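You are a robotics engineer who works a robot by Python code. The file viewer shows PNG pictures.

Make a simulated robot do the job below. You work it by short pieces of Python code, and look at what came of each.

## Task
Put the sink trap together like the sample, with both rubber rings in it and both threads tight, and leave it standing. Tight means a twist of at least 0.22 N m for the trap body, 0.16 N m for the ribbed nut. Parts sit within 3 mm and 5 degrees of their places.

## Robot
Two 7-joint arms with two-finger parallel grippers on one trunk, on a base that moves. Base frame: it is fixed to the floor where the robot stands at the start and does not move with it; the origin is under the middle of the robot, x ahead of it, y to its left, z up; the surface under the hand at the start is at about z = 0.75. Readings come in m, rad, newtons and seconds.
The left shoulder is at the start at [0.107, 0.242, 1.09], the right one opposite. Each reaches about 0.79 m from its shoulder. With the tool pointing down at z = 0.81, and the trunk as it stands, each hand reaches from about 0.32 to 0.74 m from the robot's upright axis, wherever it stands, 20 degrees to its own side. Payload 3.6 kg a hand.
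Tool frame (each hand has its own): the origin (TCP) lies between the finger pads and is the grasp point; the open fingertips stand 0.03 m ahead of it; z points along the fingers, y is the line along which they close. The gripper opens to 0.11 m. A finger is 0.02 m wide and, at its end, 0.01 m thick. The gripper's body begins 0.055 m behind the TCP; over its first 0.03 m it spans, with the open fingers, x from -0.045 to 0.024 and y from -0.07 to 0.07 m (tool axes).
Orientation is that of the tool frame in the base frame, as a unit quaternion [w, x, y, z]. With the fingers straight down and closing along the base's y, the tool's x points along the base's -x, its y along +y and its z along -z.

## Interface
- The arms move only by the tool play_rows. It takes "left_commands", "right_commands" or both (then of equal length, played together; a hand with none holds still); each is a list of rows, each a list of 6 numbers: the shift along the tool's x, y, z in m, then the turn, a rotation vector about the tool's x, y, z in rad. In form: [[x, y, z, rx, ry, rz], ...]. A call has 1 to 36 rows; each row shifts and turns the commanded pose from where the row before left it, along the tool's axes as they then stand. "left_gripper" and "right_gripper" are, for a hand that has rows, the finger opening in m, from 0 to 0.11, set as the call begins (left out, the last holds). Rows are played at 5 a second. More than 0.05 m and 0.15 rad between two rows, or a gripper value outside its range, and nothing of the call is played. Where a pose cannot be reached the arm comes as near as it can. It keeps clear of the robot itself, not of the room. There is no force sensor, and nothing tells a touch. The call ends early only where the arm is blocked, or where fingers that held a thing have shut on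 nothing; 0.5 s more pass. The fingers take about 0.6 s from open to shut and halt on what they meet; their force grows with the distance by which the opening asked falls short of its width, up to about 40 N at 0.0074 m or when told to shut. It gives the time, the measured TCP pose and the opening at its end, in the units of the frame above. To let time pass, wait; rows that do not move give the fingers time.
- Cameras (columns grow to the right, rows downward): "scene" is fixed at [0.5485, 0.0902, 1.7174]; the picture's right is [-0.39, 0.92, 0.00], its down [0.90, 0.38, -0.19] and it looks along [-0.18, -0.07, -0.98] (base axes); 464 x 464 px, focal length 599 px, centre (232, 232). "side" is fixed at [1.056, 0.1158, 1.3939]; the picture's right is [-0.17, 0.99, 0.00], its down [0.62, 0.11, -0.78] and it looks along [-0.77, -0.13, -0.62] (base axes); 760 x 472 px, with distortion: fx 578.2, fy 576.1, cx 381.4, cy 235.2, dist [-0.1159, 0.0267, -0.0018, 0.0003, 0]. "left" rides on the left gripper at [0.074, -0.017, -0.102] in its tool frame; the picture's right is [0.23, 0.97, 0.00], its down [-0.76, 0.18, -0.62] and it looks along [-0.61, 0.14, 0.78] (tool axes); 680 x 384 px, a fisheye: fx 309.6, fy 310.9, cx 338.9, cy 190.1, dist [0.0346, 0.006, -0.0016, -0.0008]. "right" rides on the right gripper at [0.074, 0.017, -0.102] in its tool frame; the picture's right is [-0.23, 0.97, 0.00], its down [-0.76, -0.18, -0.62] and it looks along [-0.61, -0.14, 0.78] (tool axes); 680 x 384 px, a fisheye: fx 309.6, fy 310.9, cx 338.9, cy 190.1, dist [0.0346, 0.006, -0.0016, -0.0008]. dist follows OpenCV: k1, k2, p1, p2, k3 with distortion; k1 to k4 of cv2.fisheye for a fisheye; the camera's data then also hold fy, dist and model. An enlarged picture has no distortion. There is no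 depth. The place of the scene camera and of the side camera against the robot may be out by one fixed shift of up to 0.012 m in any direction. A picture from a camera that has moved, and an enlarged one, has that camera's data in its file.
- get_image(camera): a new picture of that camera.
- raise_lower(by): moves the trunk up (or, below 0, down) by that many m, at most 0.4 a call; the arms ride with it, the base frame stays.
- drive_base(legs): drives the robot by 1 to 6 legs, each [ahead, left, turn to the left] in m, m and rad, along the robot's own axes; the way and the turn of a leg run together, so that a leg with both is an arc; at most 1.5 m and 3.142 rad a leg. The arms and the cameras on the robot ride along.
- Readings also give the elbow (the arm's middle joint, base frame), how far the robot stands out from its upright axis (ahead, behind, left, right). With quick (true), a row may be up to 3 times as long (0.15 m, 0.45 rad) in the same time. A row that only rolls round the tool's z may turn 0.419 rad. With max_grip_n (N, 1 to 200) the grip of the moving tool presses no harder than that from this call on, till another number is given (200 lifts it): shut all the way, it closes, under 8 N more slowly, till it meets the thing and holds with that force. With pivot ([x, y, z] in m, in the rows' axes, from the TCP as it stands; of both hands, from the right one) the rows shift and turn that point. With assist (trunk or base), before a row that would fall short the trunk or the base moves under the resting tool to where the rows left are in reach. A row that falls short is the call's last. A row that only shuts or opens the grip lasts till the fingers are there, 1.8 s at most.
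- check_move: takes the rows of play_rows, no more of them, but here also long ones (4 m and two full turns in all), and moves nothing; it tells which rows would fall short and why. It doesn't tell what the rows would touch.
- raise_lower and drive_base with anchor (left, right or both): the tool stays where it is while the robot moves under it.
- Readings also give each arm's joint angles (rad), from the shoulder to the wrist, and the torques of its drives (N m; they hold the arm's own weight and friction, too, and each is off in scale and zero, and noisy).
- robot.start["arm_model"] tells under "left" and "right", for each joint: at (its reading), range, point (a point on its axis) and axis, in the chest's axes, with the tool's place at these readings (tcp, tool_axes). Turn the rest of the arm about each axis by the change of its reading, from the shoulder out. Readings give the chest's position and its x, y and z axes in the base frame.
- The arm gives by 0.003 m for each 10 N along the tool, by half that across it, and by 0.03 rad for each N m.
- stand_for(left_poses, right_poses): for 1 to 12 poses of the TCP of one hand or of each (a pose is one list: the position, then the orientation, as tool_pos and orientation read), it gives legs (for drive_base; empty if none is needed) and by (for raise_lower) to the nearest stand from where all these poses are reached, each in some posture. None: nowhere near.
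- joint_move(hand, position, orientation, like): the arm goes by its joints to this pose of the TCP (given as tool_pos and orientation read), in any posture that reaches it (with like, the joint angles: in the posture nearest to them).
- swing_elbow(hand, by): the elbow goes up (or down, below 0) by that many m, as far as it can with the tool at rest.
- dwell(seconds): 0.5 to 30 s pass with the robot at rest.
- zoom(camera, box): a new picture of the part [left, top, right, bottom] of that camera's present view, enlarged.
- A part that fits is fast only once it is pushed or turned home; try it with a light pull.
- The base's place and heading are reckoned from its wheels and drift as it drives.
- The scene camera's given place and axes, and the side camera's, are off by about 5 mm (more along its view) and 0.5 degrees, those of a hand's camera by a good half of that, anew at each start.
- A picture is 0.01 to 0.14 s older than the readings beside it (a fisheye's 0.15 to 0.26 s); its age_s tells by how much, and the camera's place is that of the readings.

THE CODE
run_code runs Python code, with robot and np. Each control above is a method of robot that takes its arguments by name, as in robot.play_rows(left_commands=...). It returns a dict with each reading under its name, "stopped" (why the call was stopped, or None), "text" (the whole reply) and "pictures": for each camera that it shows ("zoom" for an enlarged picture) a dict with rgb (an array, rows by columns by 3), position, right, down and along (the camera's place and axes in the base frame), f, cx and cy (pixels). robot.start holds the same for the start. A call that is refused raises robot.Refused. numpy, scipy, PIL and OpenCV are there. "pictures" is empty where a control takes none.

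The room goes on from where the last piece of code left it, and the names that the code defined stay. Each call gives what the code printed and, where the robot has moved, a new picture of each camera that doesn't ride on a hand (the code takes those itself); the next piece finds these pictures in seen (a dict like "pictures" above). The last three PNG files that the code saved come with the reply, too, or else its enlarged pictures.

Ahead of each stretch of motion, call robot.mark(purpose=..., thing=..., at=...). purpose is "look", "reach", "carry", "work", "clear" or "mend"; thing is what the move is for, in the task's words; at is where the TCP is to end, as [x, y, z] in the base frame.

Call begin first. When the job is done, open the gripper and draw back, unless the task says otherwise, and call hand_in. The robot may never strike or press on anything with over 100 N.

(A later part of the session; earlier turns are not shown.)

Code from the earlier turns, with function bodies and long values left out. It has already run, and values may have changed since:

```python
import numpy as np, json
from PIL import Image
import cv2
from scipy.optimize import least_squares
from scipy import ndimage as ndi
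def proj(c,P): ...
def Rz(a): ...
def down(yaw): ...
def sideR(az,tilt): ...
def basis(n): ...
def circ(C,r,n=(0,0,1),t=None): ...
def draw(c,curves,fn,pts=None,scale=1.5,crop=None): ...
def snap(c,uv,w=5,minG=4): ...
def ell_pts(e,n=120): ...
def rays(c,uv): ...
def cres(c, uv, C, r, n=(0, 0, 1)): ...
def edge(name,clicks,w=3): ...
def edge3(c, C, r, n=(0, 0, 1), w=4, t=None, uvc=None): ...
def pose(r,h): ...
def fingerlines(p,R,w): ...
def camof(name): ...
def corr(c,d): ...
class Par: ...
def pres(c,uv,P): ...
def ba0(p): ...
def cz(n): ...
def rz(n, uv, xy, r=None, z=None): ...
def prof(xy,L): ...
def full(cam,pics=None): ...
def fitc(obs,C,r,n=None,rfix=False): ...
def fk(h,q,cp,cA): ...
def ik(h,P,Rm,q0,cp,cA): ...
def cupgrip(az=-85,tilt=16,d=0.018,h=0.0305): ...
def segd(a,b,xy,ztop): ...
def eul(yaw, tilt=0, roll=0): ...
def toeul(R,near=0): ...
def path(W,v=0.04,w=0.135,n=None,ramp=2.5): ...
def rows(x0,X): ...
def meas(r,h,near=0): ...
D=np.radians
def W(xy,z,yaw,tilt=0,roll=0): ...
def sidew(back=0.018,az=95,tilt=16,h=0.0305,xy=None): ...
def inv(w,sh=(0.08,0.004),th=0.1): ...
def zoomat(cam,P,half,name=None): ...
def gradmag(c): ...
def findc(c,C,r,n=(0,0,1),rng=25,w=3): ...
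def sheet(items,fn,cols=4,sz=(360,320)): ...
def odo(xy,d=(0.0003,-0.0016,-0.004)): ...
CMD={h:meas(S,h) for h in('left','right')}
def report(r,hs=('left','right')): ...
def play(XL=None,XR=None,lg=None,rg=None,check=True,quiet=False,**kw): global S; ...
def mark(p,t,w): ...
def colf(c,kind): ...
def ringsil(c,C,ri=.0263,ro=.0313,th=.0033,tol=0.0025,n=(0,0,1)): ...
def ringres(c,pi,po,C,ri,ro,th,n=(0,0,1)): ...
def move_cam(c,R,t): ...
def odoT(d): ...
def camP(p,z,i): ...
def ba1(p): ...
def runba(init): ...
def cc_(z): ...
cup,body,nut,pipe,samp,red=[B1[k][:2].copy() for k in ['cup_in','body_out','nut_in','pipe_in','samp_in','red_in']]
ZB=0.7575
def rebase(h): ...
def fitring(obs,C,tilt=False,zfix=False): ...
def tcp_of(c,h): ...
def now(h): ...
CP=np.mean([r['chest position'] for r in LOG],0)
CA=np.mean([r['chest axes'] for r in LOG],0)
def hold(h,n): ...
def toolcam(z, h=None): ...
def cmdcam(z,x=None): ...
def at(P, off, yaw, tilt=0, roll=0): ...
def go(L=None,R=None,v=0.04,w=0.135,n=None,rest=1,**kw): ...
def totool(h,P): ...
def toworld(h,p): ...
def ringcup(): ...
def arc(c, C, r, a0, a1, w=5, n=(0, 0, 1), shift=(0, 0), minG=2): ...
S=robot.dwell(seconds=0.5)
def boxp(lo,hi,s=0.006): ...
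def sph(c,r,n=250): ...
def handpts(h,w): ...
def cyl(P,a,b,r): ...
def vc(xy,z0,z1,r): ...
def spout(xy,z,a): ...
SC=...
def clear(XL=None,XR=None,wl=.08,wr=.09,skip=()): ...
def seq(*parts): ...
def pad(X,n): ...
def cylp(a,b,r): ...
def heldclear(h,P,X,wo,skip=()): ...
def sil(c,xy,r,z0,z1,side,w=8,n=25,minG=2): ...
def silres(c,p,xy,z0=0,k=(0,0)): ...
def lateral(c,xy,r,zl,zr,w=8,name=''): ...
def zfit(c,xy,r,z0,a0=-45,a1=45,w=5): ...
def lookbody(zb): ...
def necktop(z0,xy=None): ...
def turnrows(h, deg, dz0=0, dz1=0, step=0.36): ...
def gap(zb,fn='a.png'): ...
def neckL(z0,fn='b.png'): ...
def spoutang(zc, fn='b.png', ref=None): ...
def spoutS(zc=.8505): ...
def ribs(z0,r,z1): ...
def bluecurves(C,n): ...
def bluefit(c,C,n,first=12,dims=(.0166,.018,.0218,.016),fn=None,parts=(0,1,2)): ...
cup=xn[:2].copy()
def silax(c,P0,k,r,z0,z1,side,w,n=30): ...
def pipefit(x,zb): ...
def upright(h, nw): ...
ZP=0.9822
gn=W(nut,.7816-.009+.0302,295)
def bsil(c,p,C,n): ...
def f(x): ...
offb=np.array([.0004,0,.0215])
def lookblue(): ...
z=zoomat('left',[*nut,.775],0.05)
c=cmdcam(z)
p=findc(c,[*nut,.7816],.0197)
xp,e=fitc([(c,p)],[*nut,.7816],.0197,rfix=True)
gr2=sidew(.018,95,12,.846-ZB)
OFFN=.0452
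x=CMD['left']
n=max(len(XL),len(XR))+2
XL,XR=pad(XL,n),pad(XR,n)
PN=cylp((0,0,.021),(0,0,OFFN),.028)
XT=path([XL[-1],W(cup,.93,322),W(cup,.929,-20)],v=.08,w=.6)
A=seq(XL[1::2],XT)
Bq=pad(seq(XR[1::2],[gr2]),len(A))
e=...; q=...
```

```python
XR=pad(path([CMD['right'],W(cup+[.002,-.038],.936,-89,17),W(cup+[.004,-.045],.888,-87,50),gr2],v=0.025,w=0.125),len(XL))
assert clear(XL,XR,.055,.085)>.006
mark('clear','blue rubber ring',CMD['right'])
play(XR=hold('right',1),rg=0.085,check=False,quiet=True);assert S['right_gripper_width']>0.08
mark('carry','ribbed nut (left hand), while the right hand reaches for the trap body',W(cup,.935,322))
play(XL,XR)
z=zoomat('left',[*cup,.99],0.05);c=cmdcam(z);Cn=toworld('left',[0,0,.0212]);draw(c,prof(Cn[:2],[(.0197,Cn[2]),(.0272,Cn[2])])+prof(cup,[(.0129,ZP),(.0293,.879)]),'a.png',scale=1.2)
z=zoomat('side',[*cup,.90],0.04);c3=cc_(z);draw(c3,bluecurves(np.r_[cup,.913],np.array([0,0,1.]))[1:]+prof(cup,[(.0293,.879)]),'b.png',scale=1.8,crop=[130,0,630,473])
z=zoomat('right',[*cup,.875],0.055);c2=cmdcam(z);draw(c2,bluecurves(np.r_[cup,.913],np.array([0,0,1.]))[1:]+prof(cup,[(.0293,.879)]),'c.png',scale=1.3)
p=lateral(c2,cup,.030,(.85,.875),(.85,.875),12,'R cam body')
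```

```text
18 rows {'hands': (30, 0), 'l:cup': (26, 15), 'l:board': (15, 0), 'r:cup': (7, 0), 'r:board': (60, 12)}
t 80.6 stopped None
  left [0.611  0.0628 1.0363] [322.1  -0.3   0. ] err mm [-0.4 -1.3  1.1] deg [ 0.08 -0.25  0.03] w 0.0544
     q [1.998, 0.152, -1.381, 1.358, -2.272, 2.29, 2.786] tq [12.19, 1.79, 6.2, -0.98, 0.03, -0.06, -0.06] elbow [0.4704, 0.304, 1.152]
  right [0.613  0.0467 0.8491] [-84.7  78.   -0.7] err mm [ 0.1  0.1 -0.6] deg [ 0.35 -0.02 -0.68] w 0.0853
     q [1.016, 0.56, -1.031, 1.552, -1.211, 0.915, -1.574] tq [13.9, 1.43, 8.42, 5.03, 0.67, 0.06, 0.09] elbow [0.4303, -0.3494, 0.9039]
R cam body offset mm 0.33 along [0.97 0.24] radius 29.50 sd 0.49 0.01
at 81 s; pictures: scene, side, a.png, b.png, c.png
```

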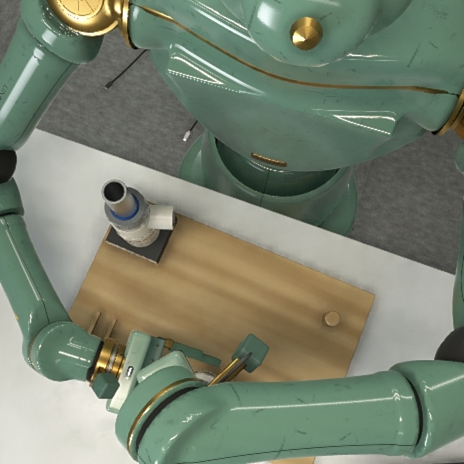

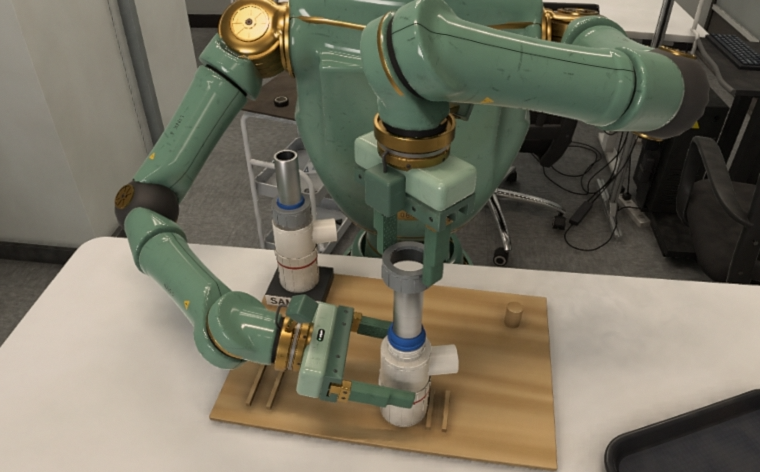

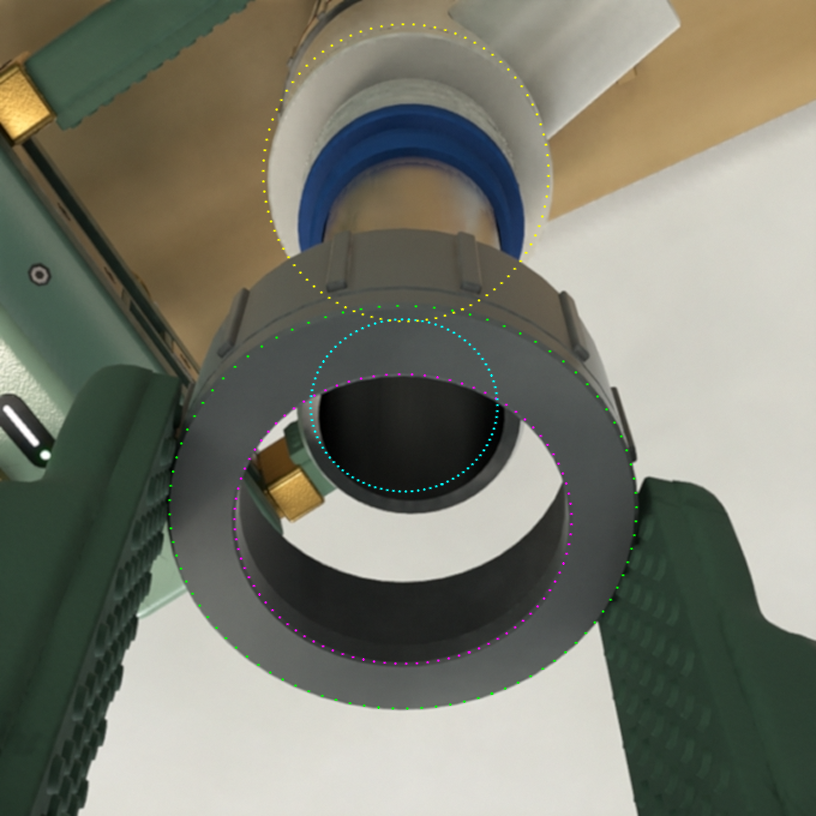

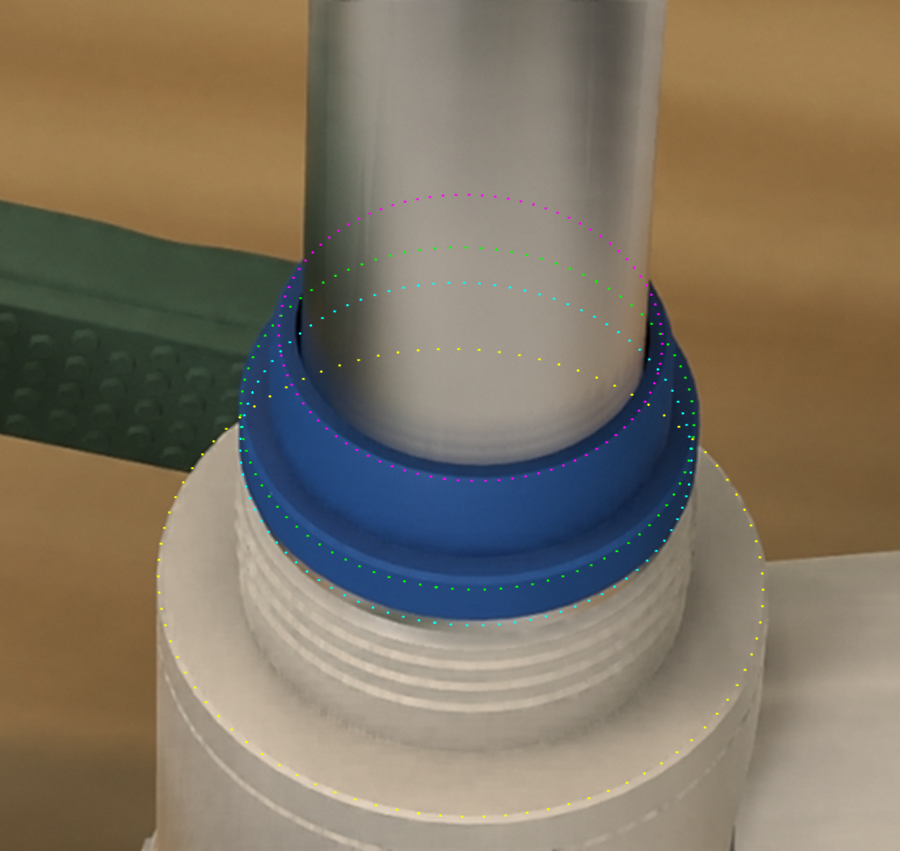

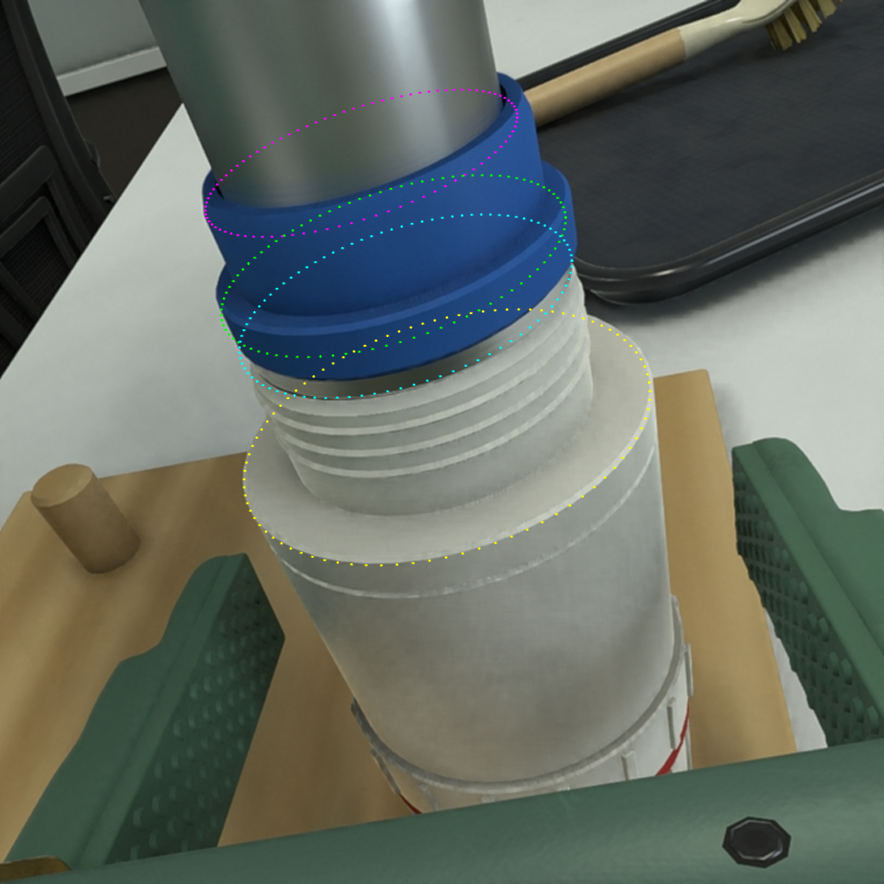

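```python
play(XR=hold('right',1),rg=0.0,max_grip_n=35,check=False)
z=zoomat('left',[*cup,.99],0.045);c=cmdcam(z)
p=arc(c,[*(cup+[.001,0]),.983],.01292,95,265,6,minG=1)
s=least_squares(lambda x:cres(c,p,x,.01292)*1000,[*cup,.983],loss='soft_l1',f_scale=.1,x_scale=.001);print('pipe top by left',s.x-[*cup,0])
s=least_squares(lambda x:cres(c,p,[*x,.9832],.01292)*1000,[*cup],loss='soft_l1',f_scale=.1,x_scale=.001);print('pipe top by left, z fixed',s.x-cup)
dd=s.x-cup;assert np.linalg.norm(dd)<.003
CMD['left'][:2]-=dd*.7
go(L=[W(cup,.975+OFFN,322),W(cup,.907+OFFN,322)],v=0.018,rest=3)
def looknut(zb):
    z=zoomat('right',[*cup,.885],0.05);c2=cmdcam(z);draw(c2,prof(cup,[(.0275,zb),(.0293,.879)]),'a.png',scale=1.3)
    z=zoomat('side',[*cup,.905],0.045);c3=cc_(z);draw(c3,prof(cup,[(.0275,zb),(.0272,zb+.024),(.0293,.879)]),'b.png',scale=2,crop=[150,0,610,473])
    z=zoomat('left',[*cup,.905],0.05);c=cmdcam(z);draw(c,prof(cup,[(.0275,zb),(.0272,zb+.024),(.0293,.879)]),'c.png',scale=1.1)
    return c,c2,c3
c,c2,c3=looknut(.907)
```

```text
t 81.9 stopped None
  right [0.6146 0.0463 0.8504] [-86.   78.3   0.7] err mm [ 1.7 -0.3  0.7] deg [-0.95  0.29  0.68] w 0.0569
     q [1.018, 0.56, -1.03, 1.546, -1.208, 0.92, -1.574] tq [12.58, 1.4, 7.89, 3.38, 0.32, -0.18, 0.13] elbow [0.4303, -0.3494, 0.9039]
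pipe top by left [-0.0072  0.0041  0.9988]
pipe top by left, z fixed [ 0.0009 -0.0006]
t 84.1 stopped None
  left [0.6119 0.0616 0.9535] [322.1  -0.3   0. ] err mm [ 0.5 -2.5  1.3] deg [ 0.08 -0.25  0.03] w 0.0544
     q [1.819, 0.175, -1.401, 1.442, -2.346, 2.161, 2.894] tq [13.13, 0.33, 6.26, -0.05, 0.07, 0.1, -0.08] elbow [0.4744, 0.3122, 1.095]
at 84 s; pictures: scene, side, a.png, b.png, c.png
```

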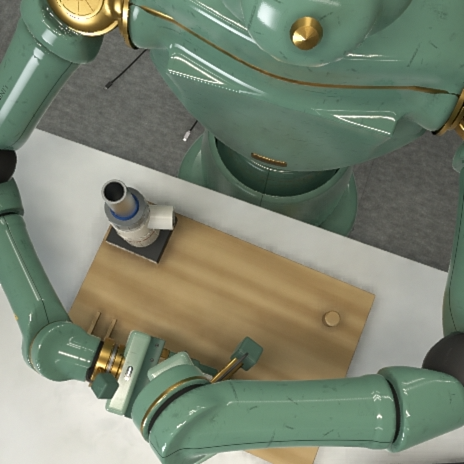

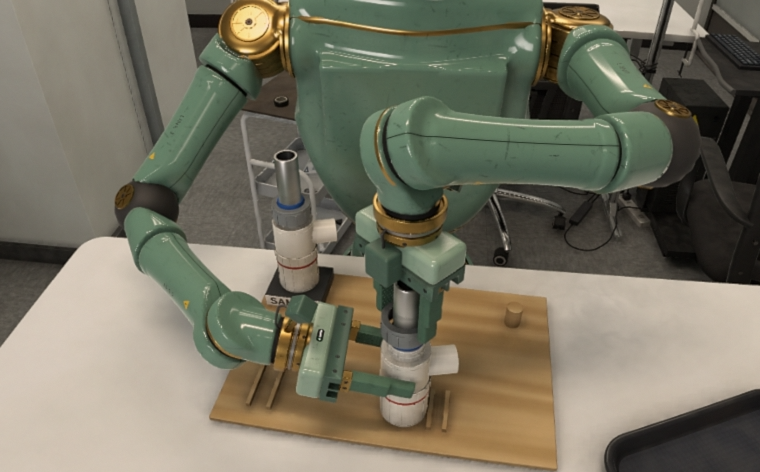

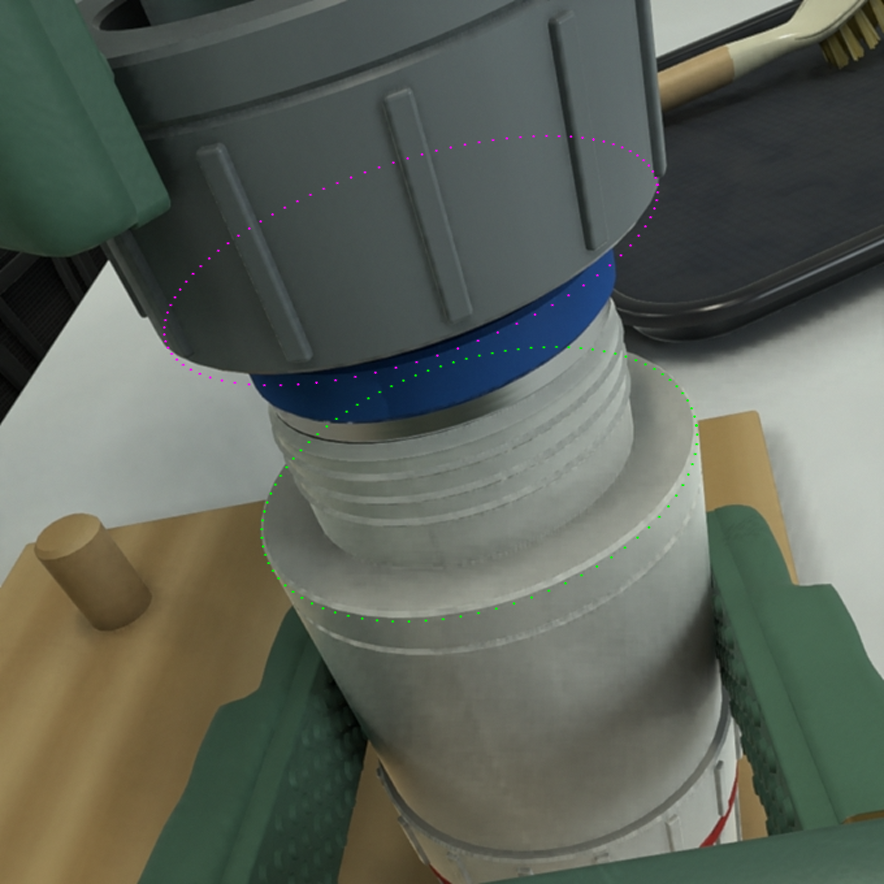

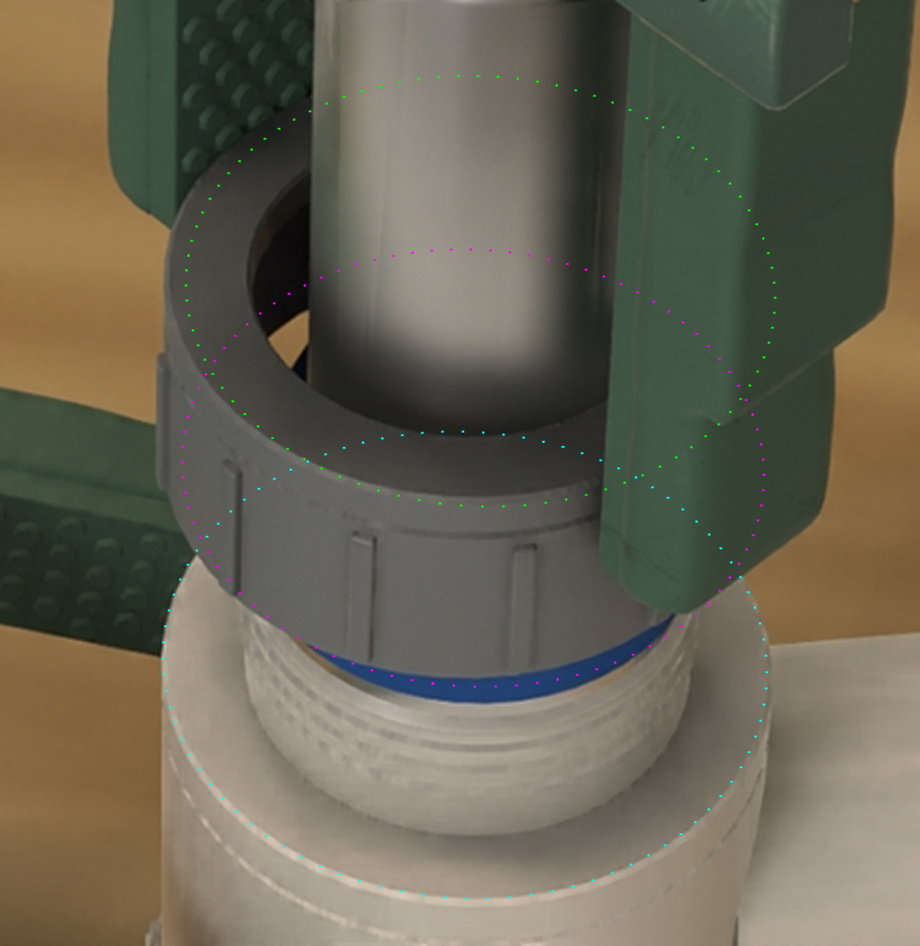

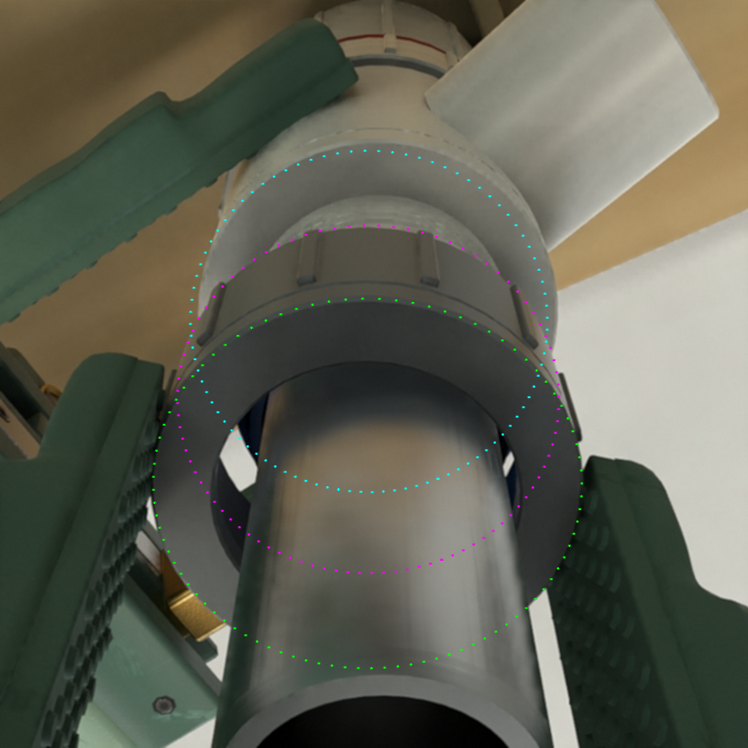

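```python
def nutfit(c,c2,c3,zb,d0):
    d0=np.array(d0);cs=move_cam(c,np.eye(3),d0);N=np.r_[cup,zb]
    a1=np.vstack([arc(cs,[*cup,.879],.0295,-80,10,4)]);a1b=[sil(cs,cup,.0297,.872,.878,s,4,8) for s in(-1,1)]
    a2=arc(c3,N+d0+[0,0,.024],.0272,-110,10,4,minG=.8);a3=arc(c3,N+d0,.0275,-40,20,4);a4=arc(c3,[*cup,.879],.0295,-70,70,3,minG=1)
    a5=arc(c2,N+d0,.0275,-60,60,6);a6=[sil(c2,cup,.0297,.862,.875,s,6) for s in(-1,1)]
    def f(x):
        d=x[:3];cs=move_cam(c,np.eye(3),d);cc=cup+x[3:5];cr=move_cam(c2,np.eye(3),[x[5],0,0])
        return np.concatenate([cres(cs,a1,[*cc,.879],.0295)]+[np.abs(silres(cs,p,cc)[0])-.0297 for p in a1b if len(p)]+[cres(c3,a2,N+d+[0,0,.024],.0272),cres(c3,a3,N+d,.0275),cres(c3,a4,[*cc,.879],.0295),cres(cr,a5,N+d,.0275)]+[np.abs(silres(cr,p,cc)[0])-.0297 for p in a6])*1000
    s=least_squares(f,np.r_[d0,0,0,0],loss='soft_l1',f_scale=.1,x_scale=.001);print(s.x*1000,np.median(np.abs(s.fun)),'rel',(s.x[:2]-s.x[3:5])*1000)
    return s.x
xx=nutfit(c,c2,c3,.907,[.0002,-.0016,.0012])
cs=move_cam(c,np.eye(3),xx[:3]);p=lateral(cs,cup+xx[3:5],.016,(.945,.975),(.945,.975),6,'pipe by left')
p=arc(cs,[*cup,.9835],.01292,-50,50,14,minG=1);print('pipe top z',np.median([rz(cs,q,cup,.01292) for q in p]))
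draw(cs,prof(cup,[(.0295,.879),(.01292,.9835)]),'a.png',scale=1.1,pts=p)
```

```text
[ 0.5816 -1.6251  1.7652  0.2822  0.0151  0.373 ] 0.17386169467618806 rel [ 0.2994 -1.6402]
pipe by left offset mm -0.22 along [-0.41 -0.91] radius 15.93 sd 0.28 0.16
pipe top z 0.9850588648958021
at 84 s; pictures: a.png
```

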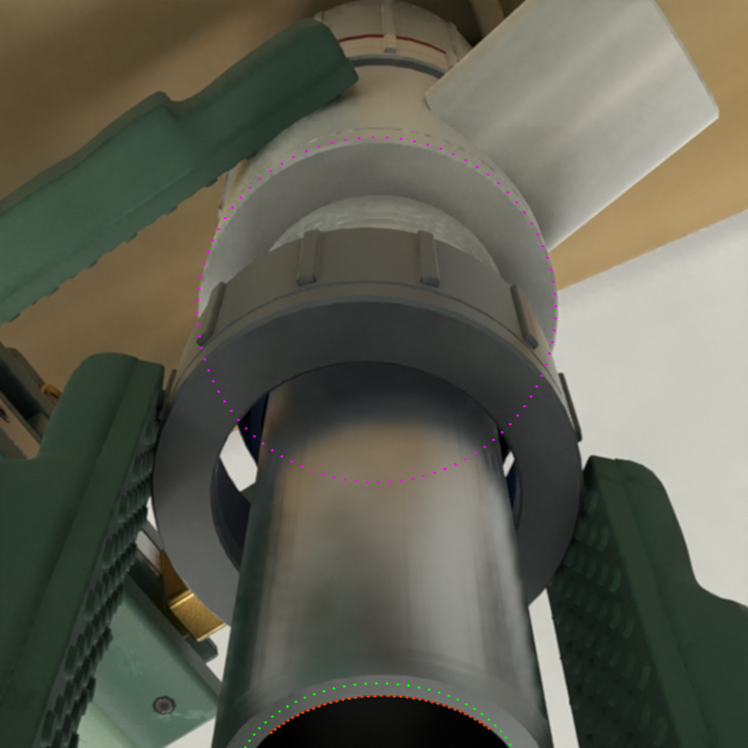

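```python
def nutz(z0,w=14):
    z=zoomat('right',[*(cup+[.005,-.025]),z0],0.03);c2=cmdcam(z);zz,p=zfit(c2,cup,.0275,z0,-35,35,w);zs,p2=zfit(c2,cup,.030,.873,-35,35,8)
    print('nut bottom %.4f seam %.4f diff %.2f'%(zz,zs,(zz-zs)*1000),'commanded %.4f'%(CMD['left'][2]-OFFN));draw(c2,[],'a.png',pts=np.vstack([p,p2]),scale=1.2);return zz
CMD['left'][:3]+=[.0005,-.0016,.0013];cup=cup+[.0002,0];CMD['right'][0]+=.0003
nutz(.908,8)
XL=seq(*[W(cup,q+OFFN,322) for q in(.9075,.9055,.902,.898,.8945,.8915,.8895,.8885,.8885,.8885)])
play(XL);report(S,('right',))
nutz(.890,20)
z=zoomat('left',[*cup,.905],0.05);c=cmdcam(z);draw(c,prof(cup,[(.0275,.8885),(.0272,.8885+.024),(.0293,.879)]),'c.png',scale=1.1)
```

```text
nut bottom 0.9081 seam 0.8742 diff 33.94 commanded 0.9083
t 86.2 stopped None
  left [0.6106 0.0637 0.9365] [322.1  -0.3   0.1] err mm [-1.  -0.4  2.8] deg [ 0.08 -0.29  0.14] w 0.0541
     q [1.782, 0.187, -1.407, 1.459, -2.36, 2.131, 2.909] tq [10.78, 0.82, 4.81, -0.55, -0.06, 0.16, -0.05] elbow [0.4701, 0.3138, 1.0856]
t 86.2 stopped None
  right [0.6141 0.0467 0.8504] [-85.5  78.1   0.1] err mm [0.9 0.1 0.7] deg [-0.49  0.05  0.1 ] w 0.0569
     q [1.016, 0.56, -1.031, 1.55, -1.211, 0.915, -1.571] tq [12.22, 1.85, 6.32, 4.82, 0.42, 0.36, 0.16] elbow [0.4303, -0.3494, 0.9039]
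nut bottom 0.8909 seam 0.8741 diff 16.81 commanded 0.8885
at 86 s; pictures: scene, side, a.png, c.png
```

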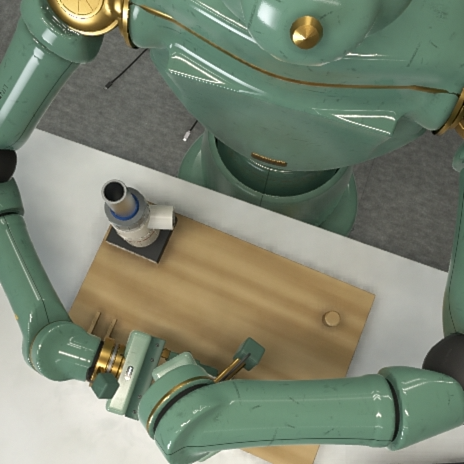

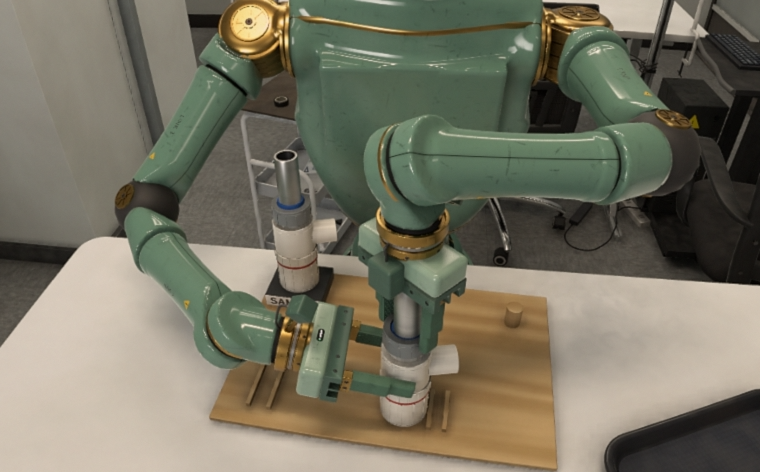

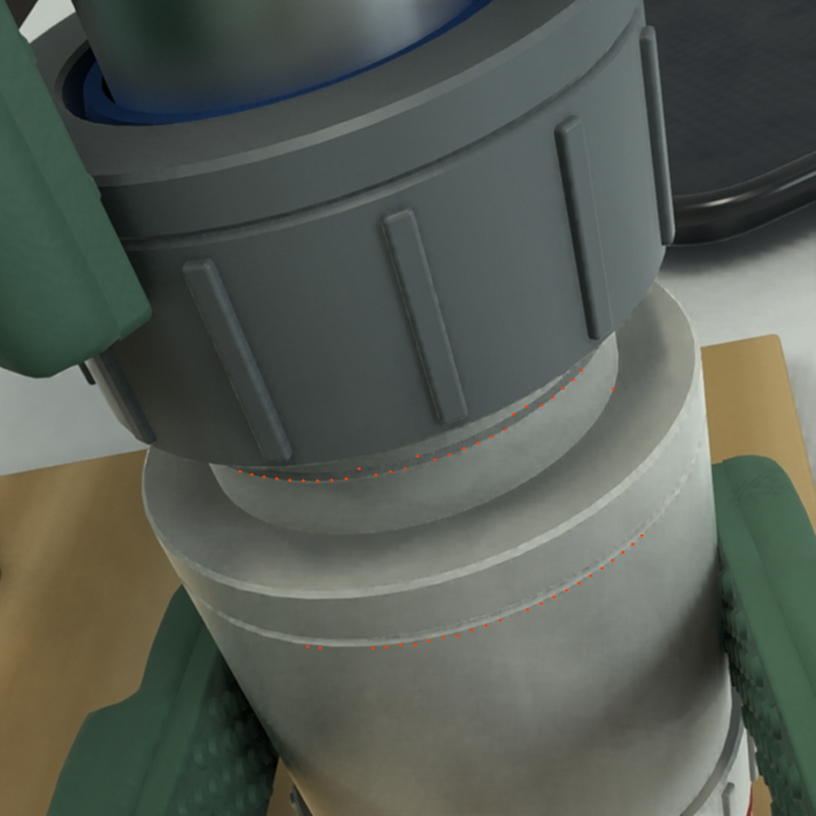

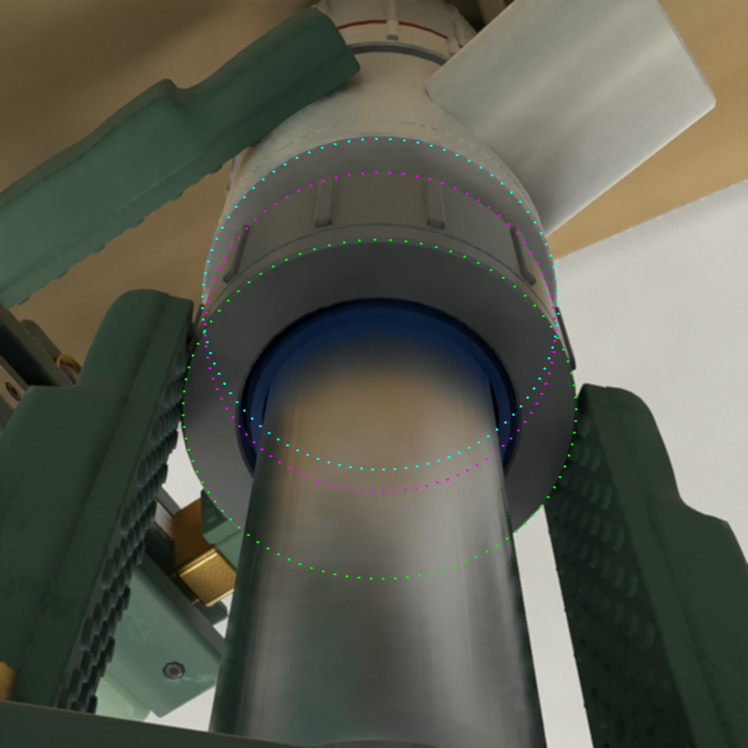

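```python
def unroll():
    z=zoomat('right',[*(cup+[.005,-.025]),.887],0.03);c2=cmdcam(z)
    A=np.arange(-112,-42,.1);zs=np.arange(.915,.870,-.0001)
    P=np.array([[cup[0]+.0275*np.cos(D(A)),cup[1]+.0275*np.sin(D(A)),np.full(len(A),q)] for q in zs]).transpose(0,2,1)
    uv=proj(c2,P.reshape(-1,3)).reshape(len(zs),len(A),2).astype(np.float32)
    U=cv2.remap(z['rgb'],uv[...,0],uv[...,1],cv2.INTER_LINEAR);g=np.median(U.mean(2),1);dg=ndi.gaussian_filter1d(g,1.5,order=1)
    k=(zs>.900)&(zs<.914);print('groove at %.4f'%zs[k][np.argmin((g-ndi.gaussian_filter1d(g,8))[k])],'commanded bottom %.4f'%(CMD['left'][2]-OFFN))
    U=U.copy()
    for q in np.arange(.875,.915,.005): y=int(round((.915-q)*1e4));cv2.line(U,(0,y),(25,y),(255,255,0),1);cv2.putText(U,'%.3f'%q,(28,y+4),0,.4,(255,255,0),1)
    return U,z
U0,_=unroll()
mark('work','ribbed nut',W(cup,.885+OFFN,0))
X=turnrows('left',-346,0,-.0002);play(XL=pad(X,len(X)+1),max_grip_n=15)
report(S,('right',));print([l for l in S['text'].split('\n') if 'allow' in l])
U1,z=unroll();Image.fromarray(np.hstack([U0,U1])).save('a.png')
z=zoomat('left',[*cup,.905],0.05);Image.fromarray(z['rgb']).save('b.png')
```

```text
groove at 0.9117 commanded bottom 0.8885
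t 90.5 stopped None
  left [0.6122 0.0646 0.9353] [-23.9  -0.2   0.3] err mm [0.6 0.5 1.8] deg [ 0.1  -0.18  0.31] w 0.0541
     q [2.122, 0.162, -1.881, 1.457, -1.717, 1.62, -2.929] tq [12.66, 2.17, 6.07, -2.69, -0.04, 0.52, -0.11] elbow [0.462, 0.3121, 1.1794]
t 90.5 stopped None
  right [0.6142 0.0458 0.8498] [-85.7  78.1   0.5] err mm [ 1.  -0.8  0.1] deg [-0.67  0.11  0.46] w 0.0569
     q [1.019, 0.56, -1.031, 1.552, -1.211, 0.916, -1.567] tq [13.07, 2.4, 6.89, 3.83, 0.17, -0.16, 0.07] elbow [0.4303, -0.3494, 0.9039]
["left joints allow a turn about the tool's z of: [0.0, -6.283]"]
groove at 0.9088 commanded bottom 0.8883
at 90 s; pictures: scene, side, a.png, b.png
```

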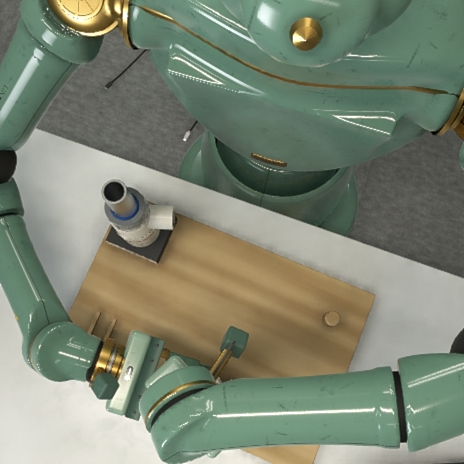

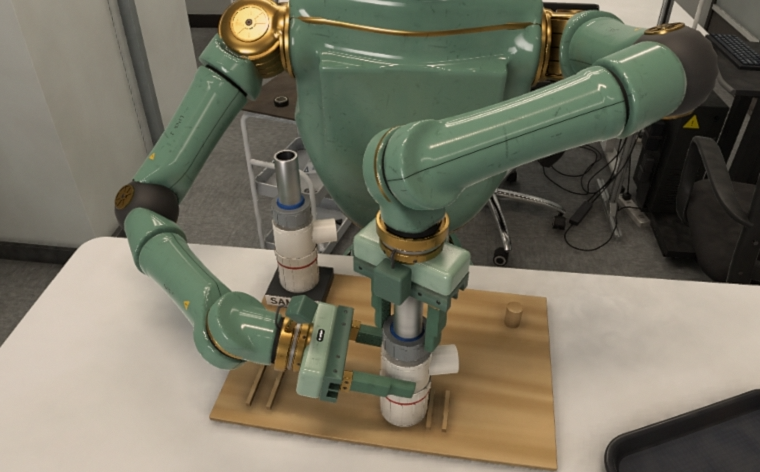

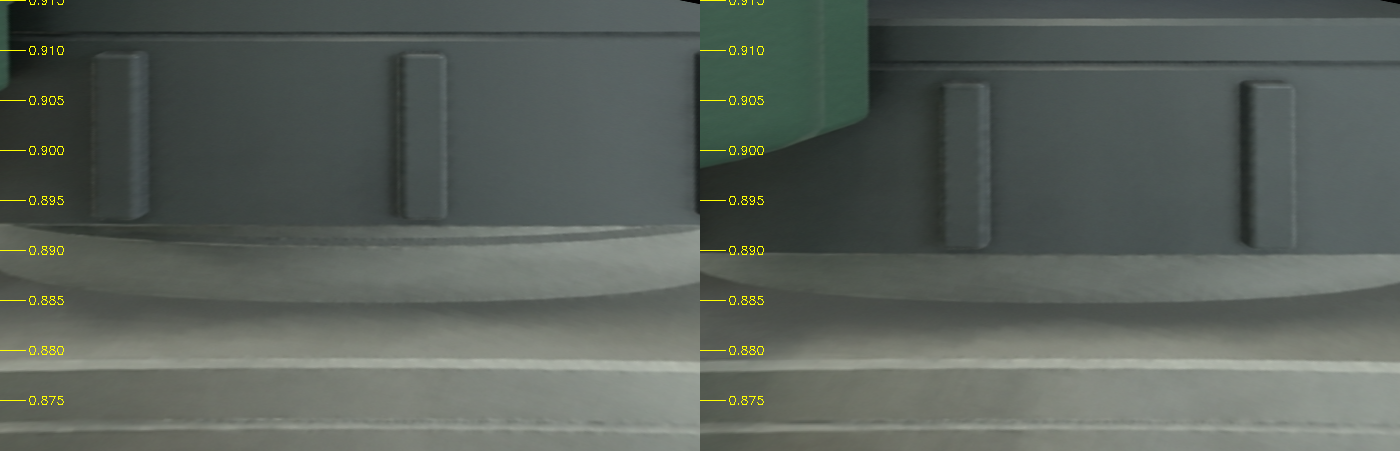

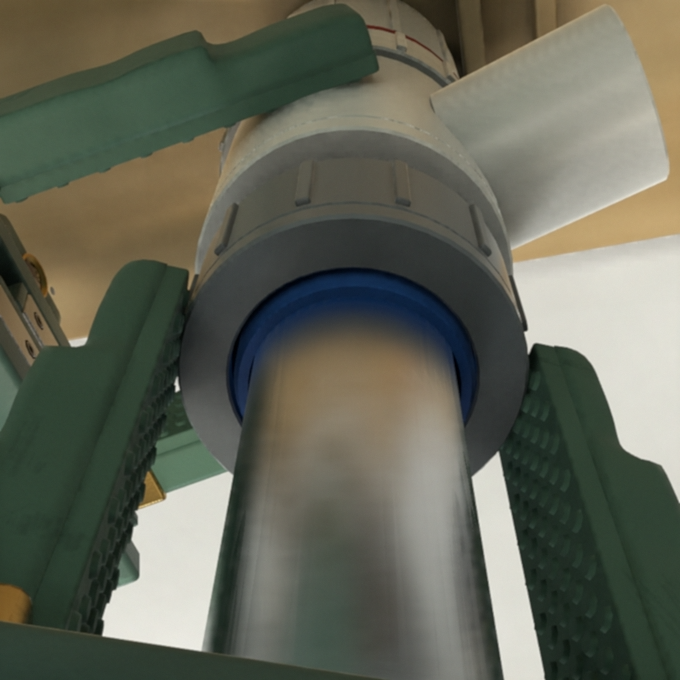

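```python
def nutL(zt):
    z=zoomat('left',[*cup,zt-.008],0.05);c=cmdcam(z)
    x=np.r_[cup,zt]
    for w in(9,3):
        p1=arc(c,x-[0,0,.0237],.0275,-45,45,w);p2=np.vstack([arc(c,x,.0272,108,140,w),arc(c,x,.0272,-140,-108,w)]);ps=[sil(c,x[:2],.016,.955,.975,s,w+3) for s in(-1,1)]
        s=least_squares(lambda x:np.r_[cres(c,p1,x-[0,0,.0237],.0275),cres(c,p2,x,.0272),np.concatenate([(np.abs(silres(c,p,x[:2])[0])-.016)*.3 for p in ps])]*1000,x,loss='soft_l1',f_scale=.1,x_scale=.001);x=s.x
    print('nut top by left',x-[*cup,0],'tool',totool('left',x));draw(c,prof(cup,[(.0275,zt-.0237),(.0272,zt),(.0293,.879)]),'b.png',scale=1.2);return x
play(XL=hold('left',1),lg=0.068,check=False,quiet=True);assert S['left_gripper_width']>0.064
X=turnrows('left',346,.0016,0,step=0.41);play(XL=pad(X,len(X)+1),quiet=True)
play(XL=hold('left',1),lg=0.0,check=False)
nutL(.9133);U1,z=unroll();Image.fromarray(U1).save('a.png')
```

```text
t 96.7 stopped None
  left [0.6134 0.0648 0.9356] [322.3   0.1   0. ] err mm [1.8 0.7 0.5] deg [0.3  0.11 0.04] w 0.0545
     q [1.803, 0.187, -1.433, 1.452, -2.321, 2.108, 2.925] tq [13.04, -0.25, 6.95, -0.48, -0.18, -0.09, -0.08] elbow [0.4732, 0.3153, 1.0889]
nut top by left [ 0.0003 -0.0004  0.9125] tool [-0.0005 -0.0002  0.0226]
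groove at 0.9089 commanded bottom 0.8899
at 97 s; pictures: scene, side, b.png, a.png
```

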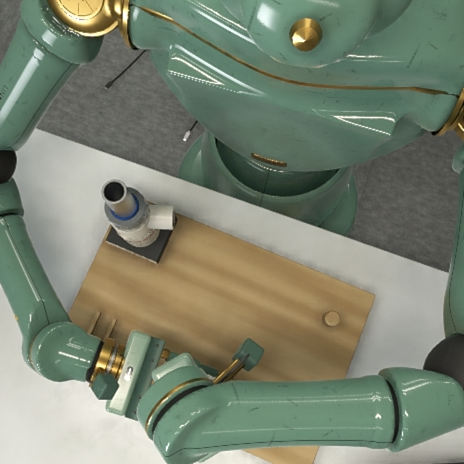

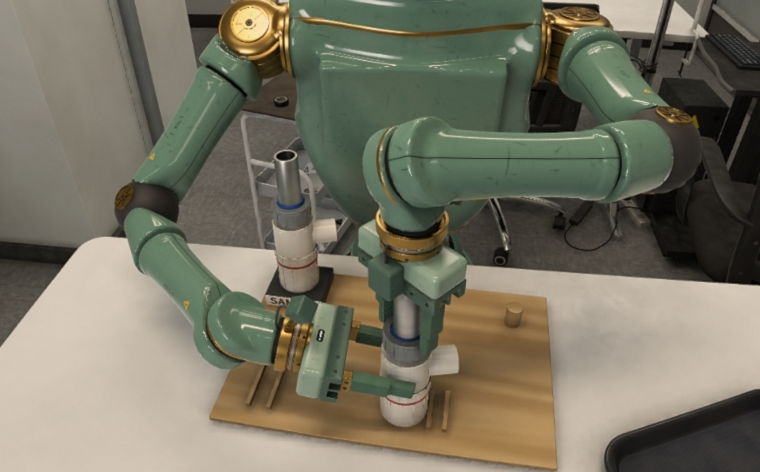

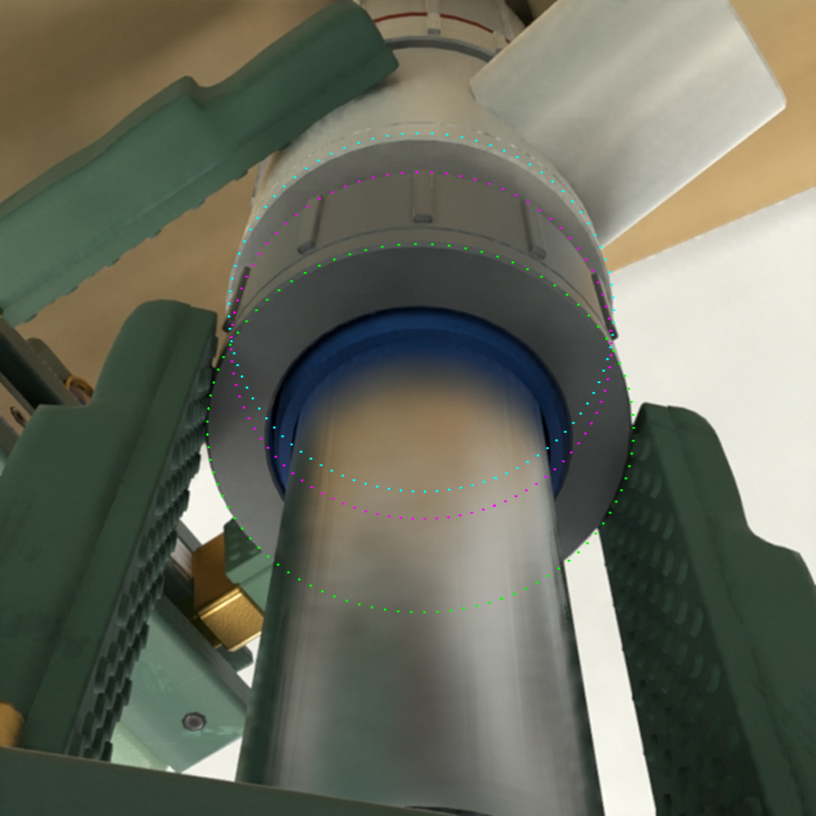

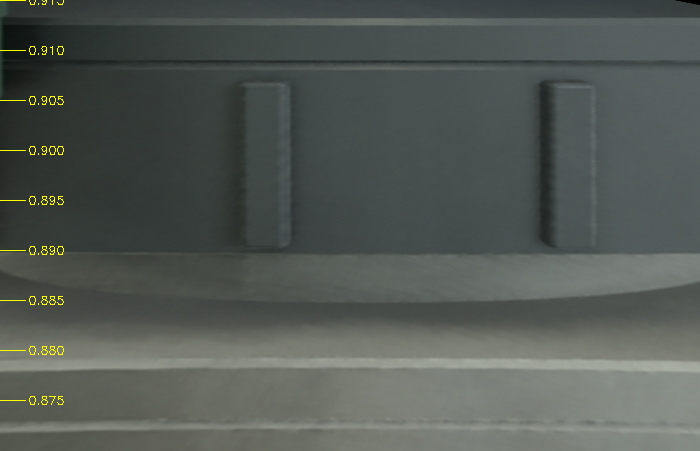

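```python
X=turnrows('left',-346,-.0015,-.0014);play(XL=pad(X,len(X)+1))
report(S,('right',))
U1,z=unroll();Image.fromarray(U1).save('a.png');nutL(.9104)
z=zoomat('side',[*cup,.90],0.045);Image.fromarray(z['rgb']).save('c.png')
```

```text
t 101.0 stopped None
  left [0.6115 0.063  0.9322] [-23.9  -0.1   0.1] err mm [-0.1 -1.1 -0. ] deg [ 0.1  -0.14  0.09] w 0.0545
     q [2.121, 0.157, -1.892, 1.454, -1.71, 1.607, -2.927] tq [12.27, 3.41, 6.43, -3.21, -0.21, 0.19, -0.14] elbow [0.4591, 0.3056, 1.1777]
t 101.0 stopped None
  right [0.6136 0.0454 0.8507] [-85.3  78.   -0.2] err mm [ 0.4 -1.2  1. ] deg [-0.26 -0.01 -0.19] w 0.0569
     q [1.016, 0.56, -1.031, 1.545, -1.21, 0.916, -1.574] tq [12.51, 1.71, 5.77, 4.77, 0.26, 0.27, 0.06] elbow [0.4265, -0.3501, 0.902]
groove at 0.9060 commanded bottom 0.8870
nut top by left [ 0.0005 -0.0003  0.9094] tool [-0.0006 -0.0001  0.0228]
at 101 s; pictures: scene, side, a.png, b.png, c.png
```

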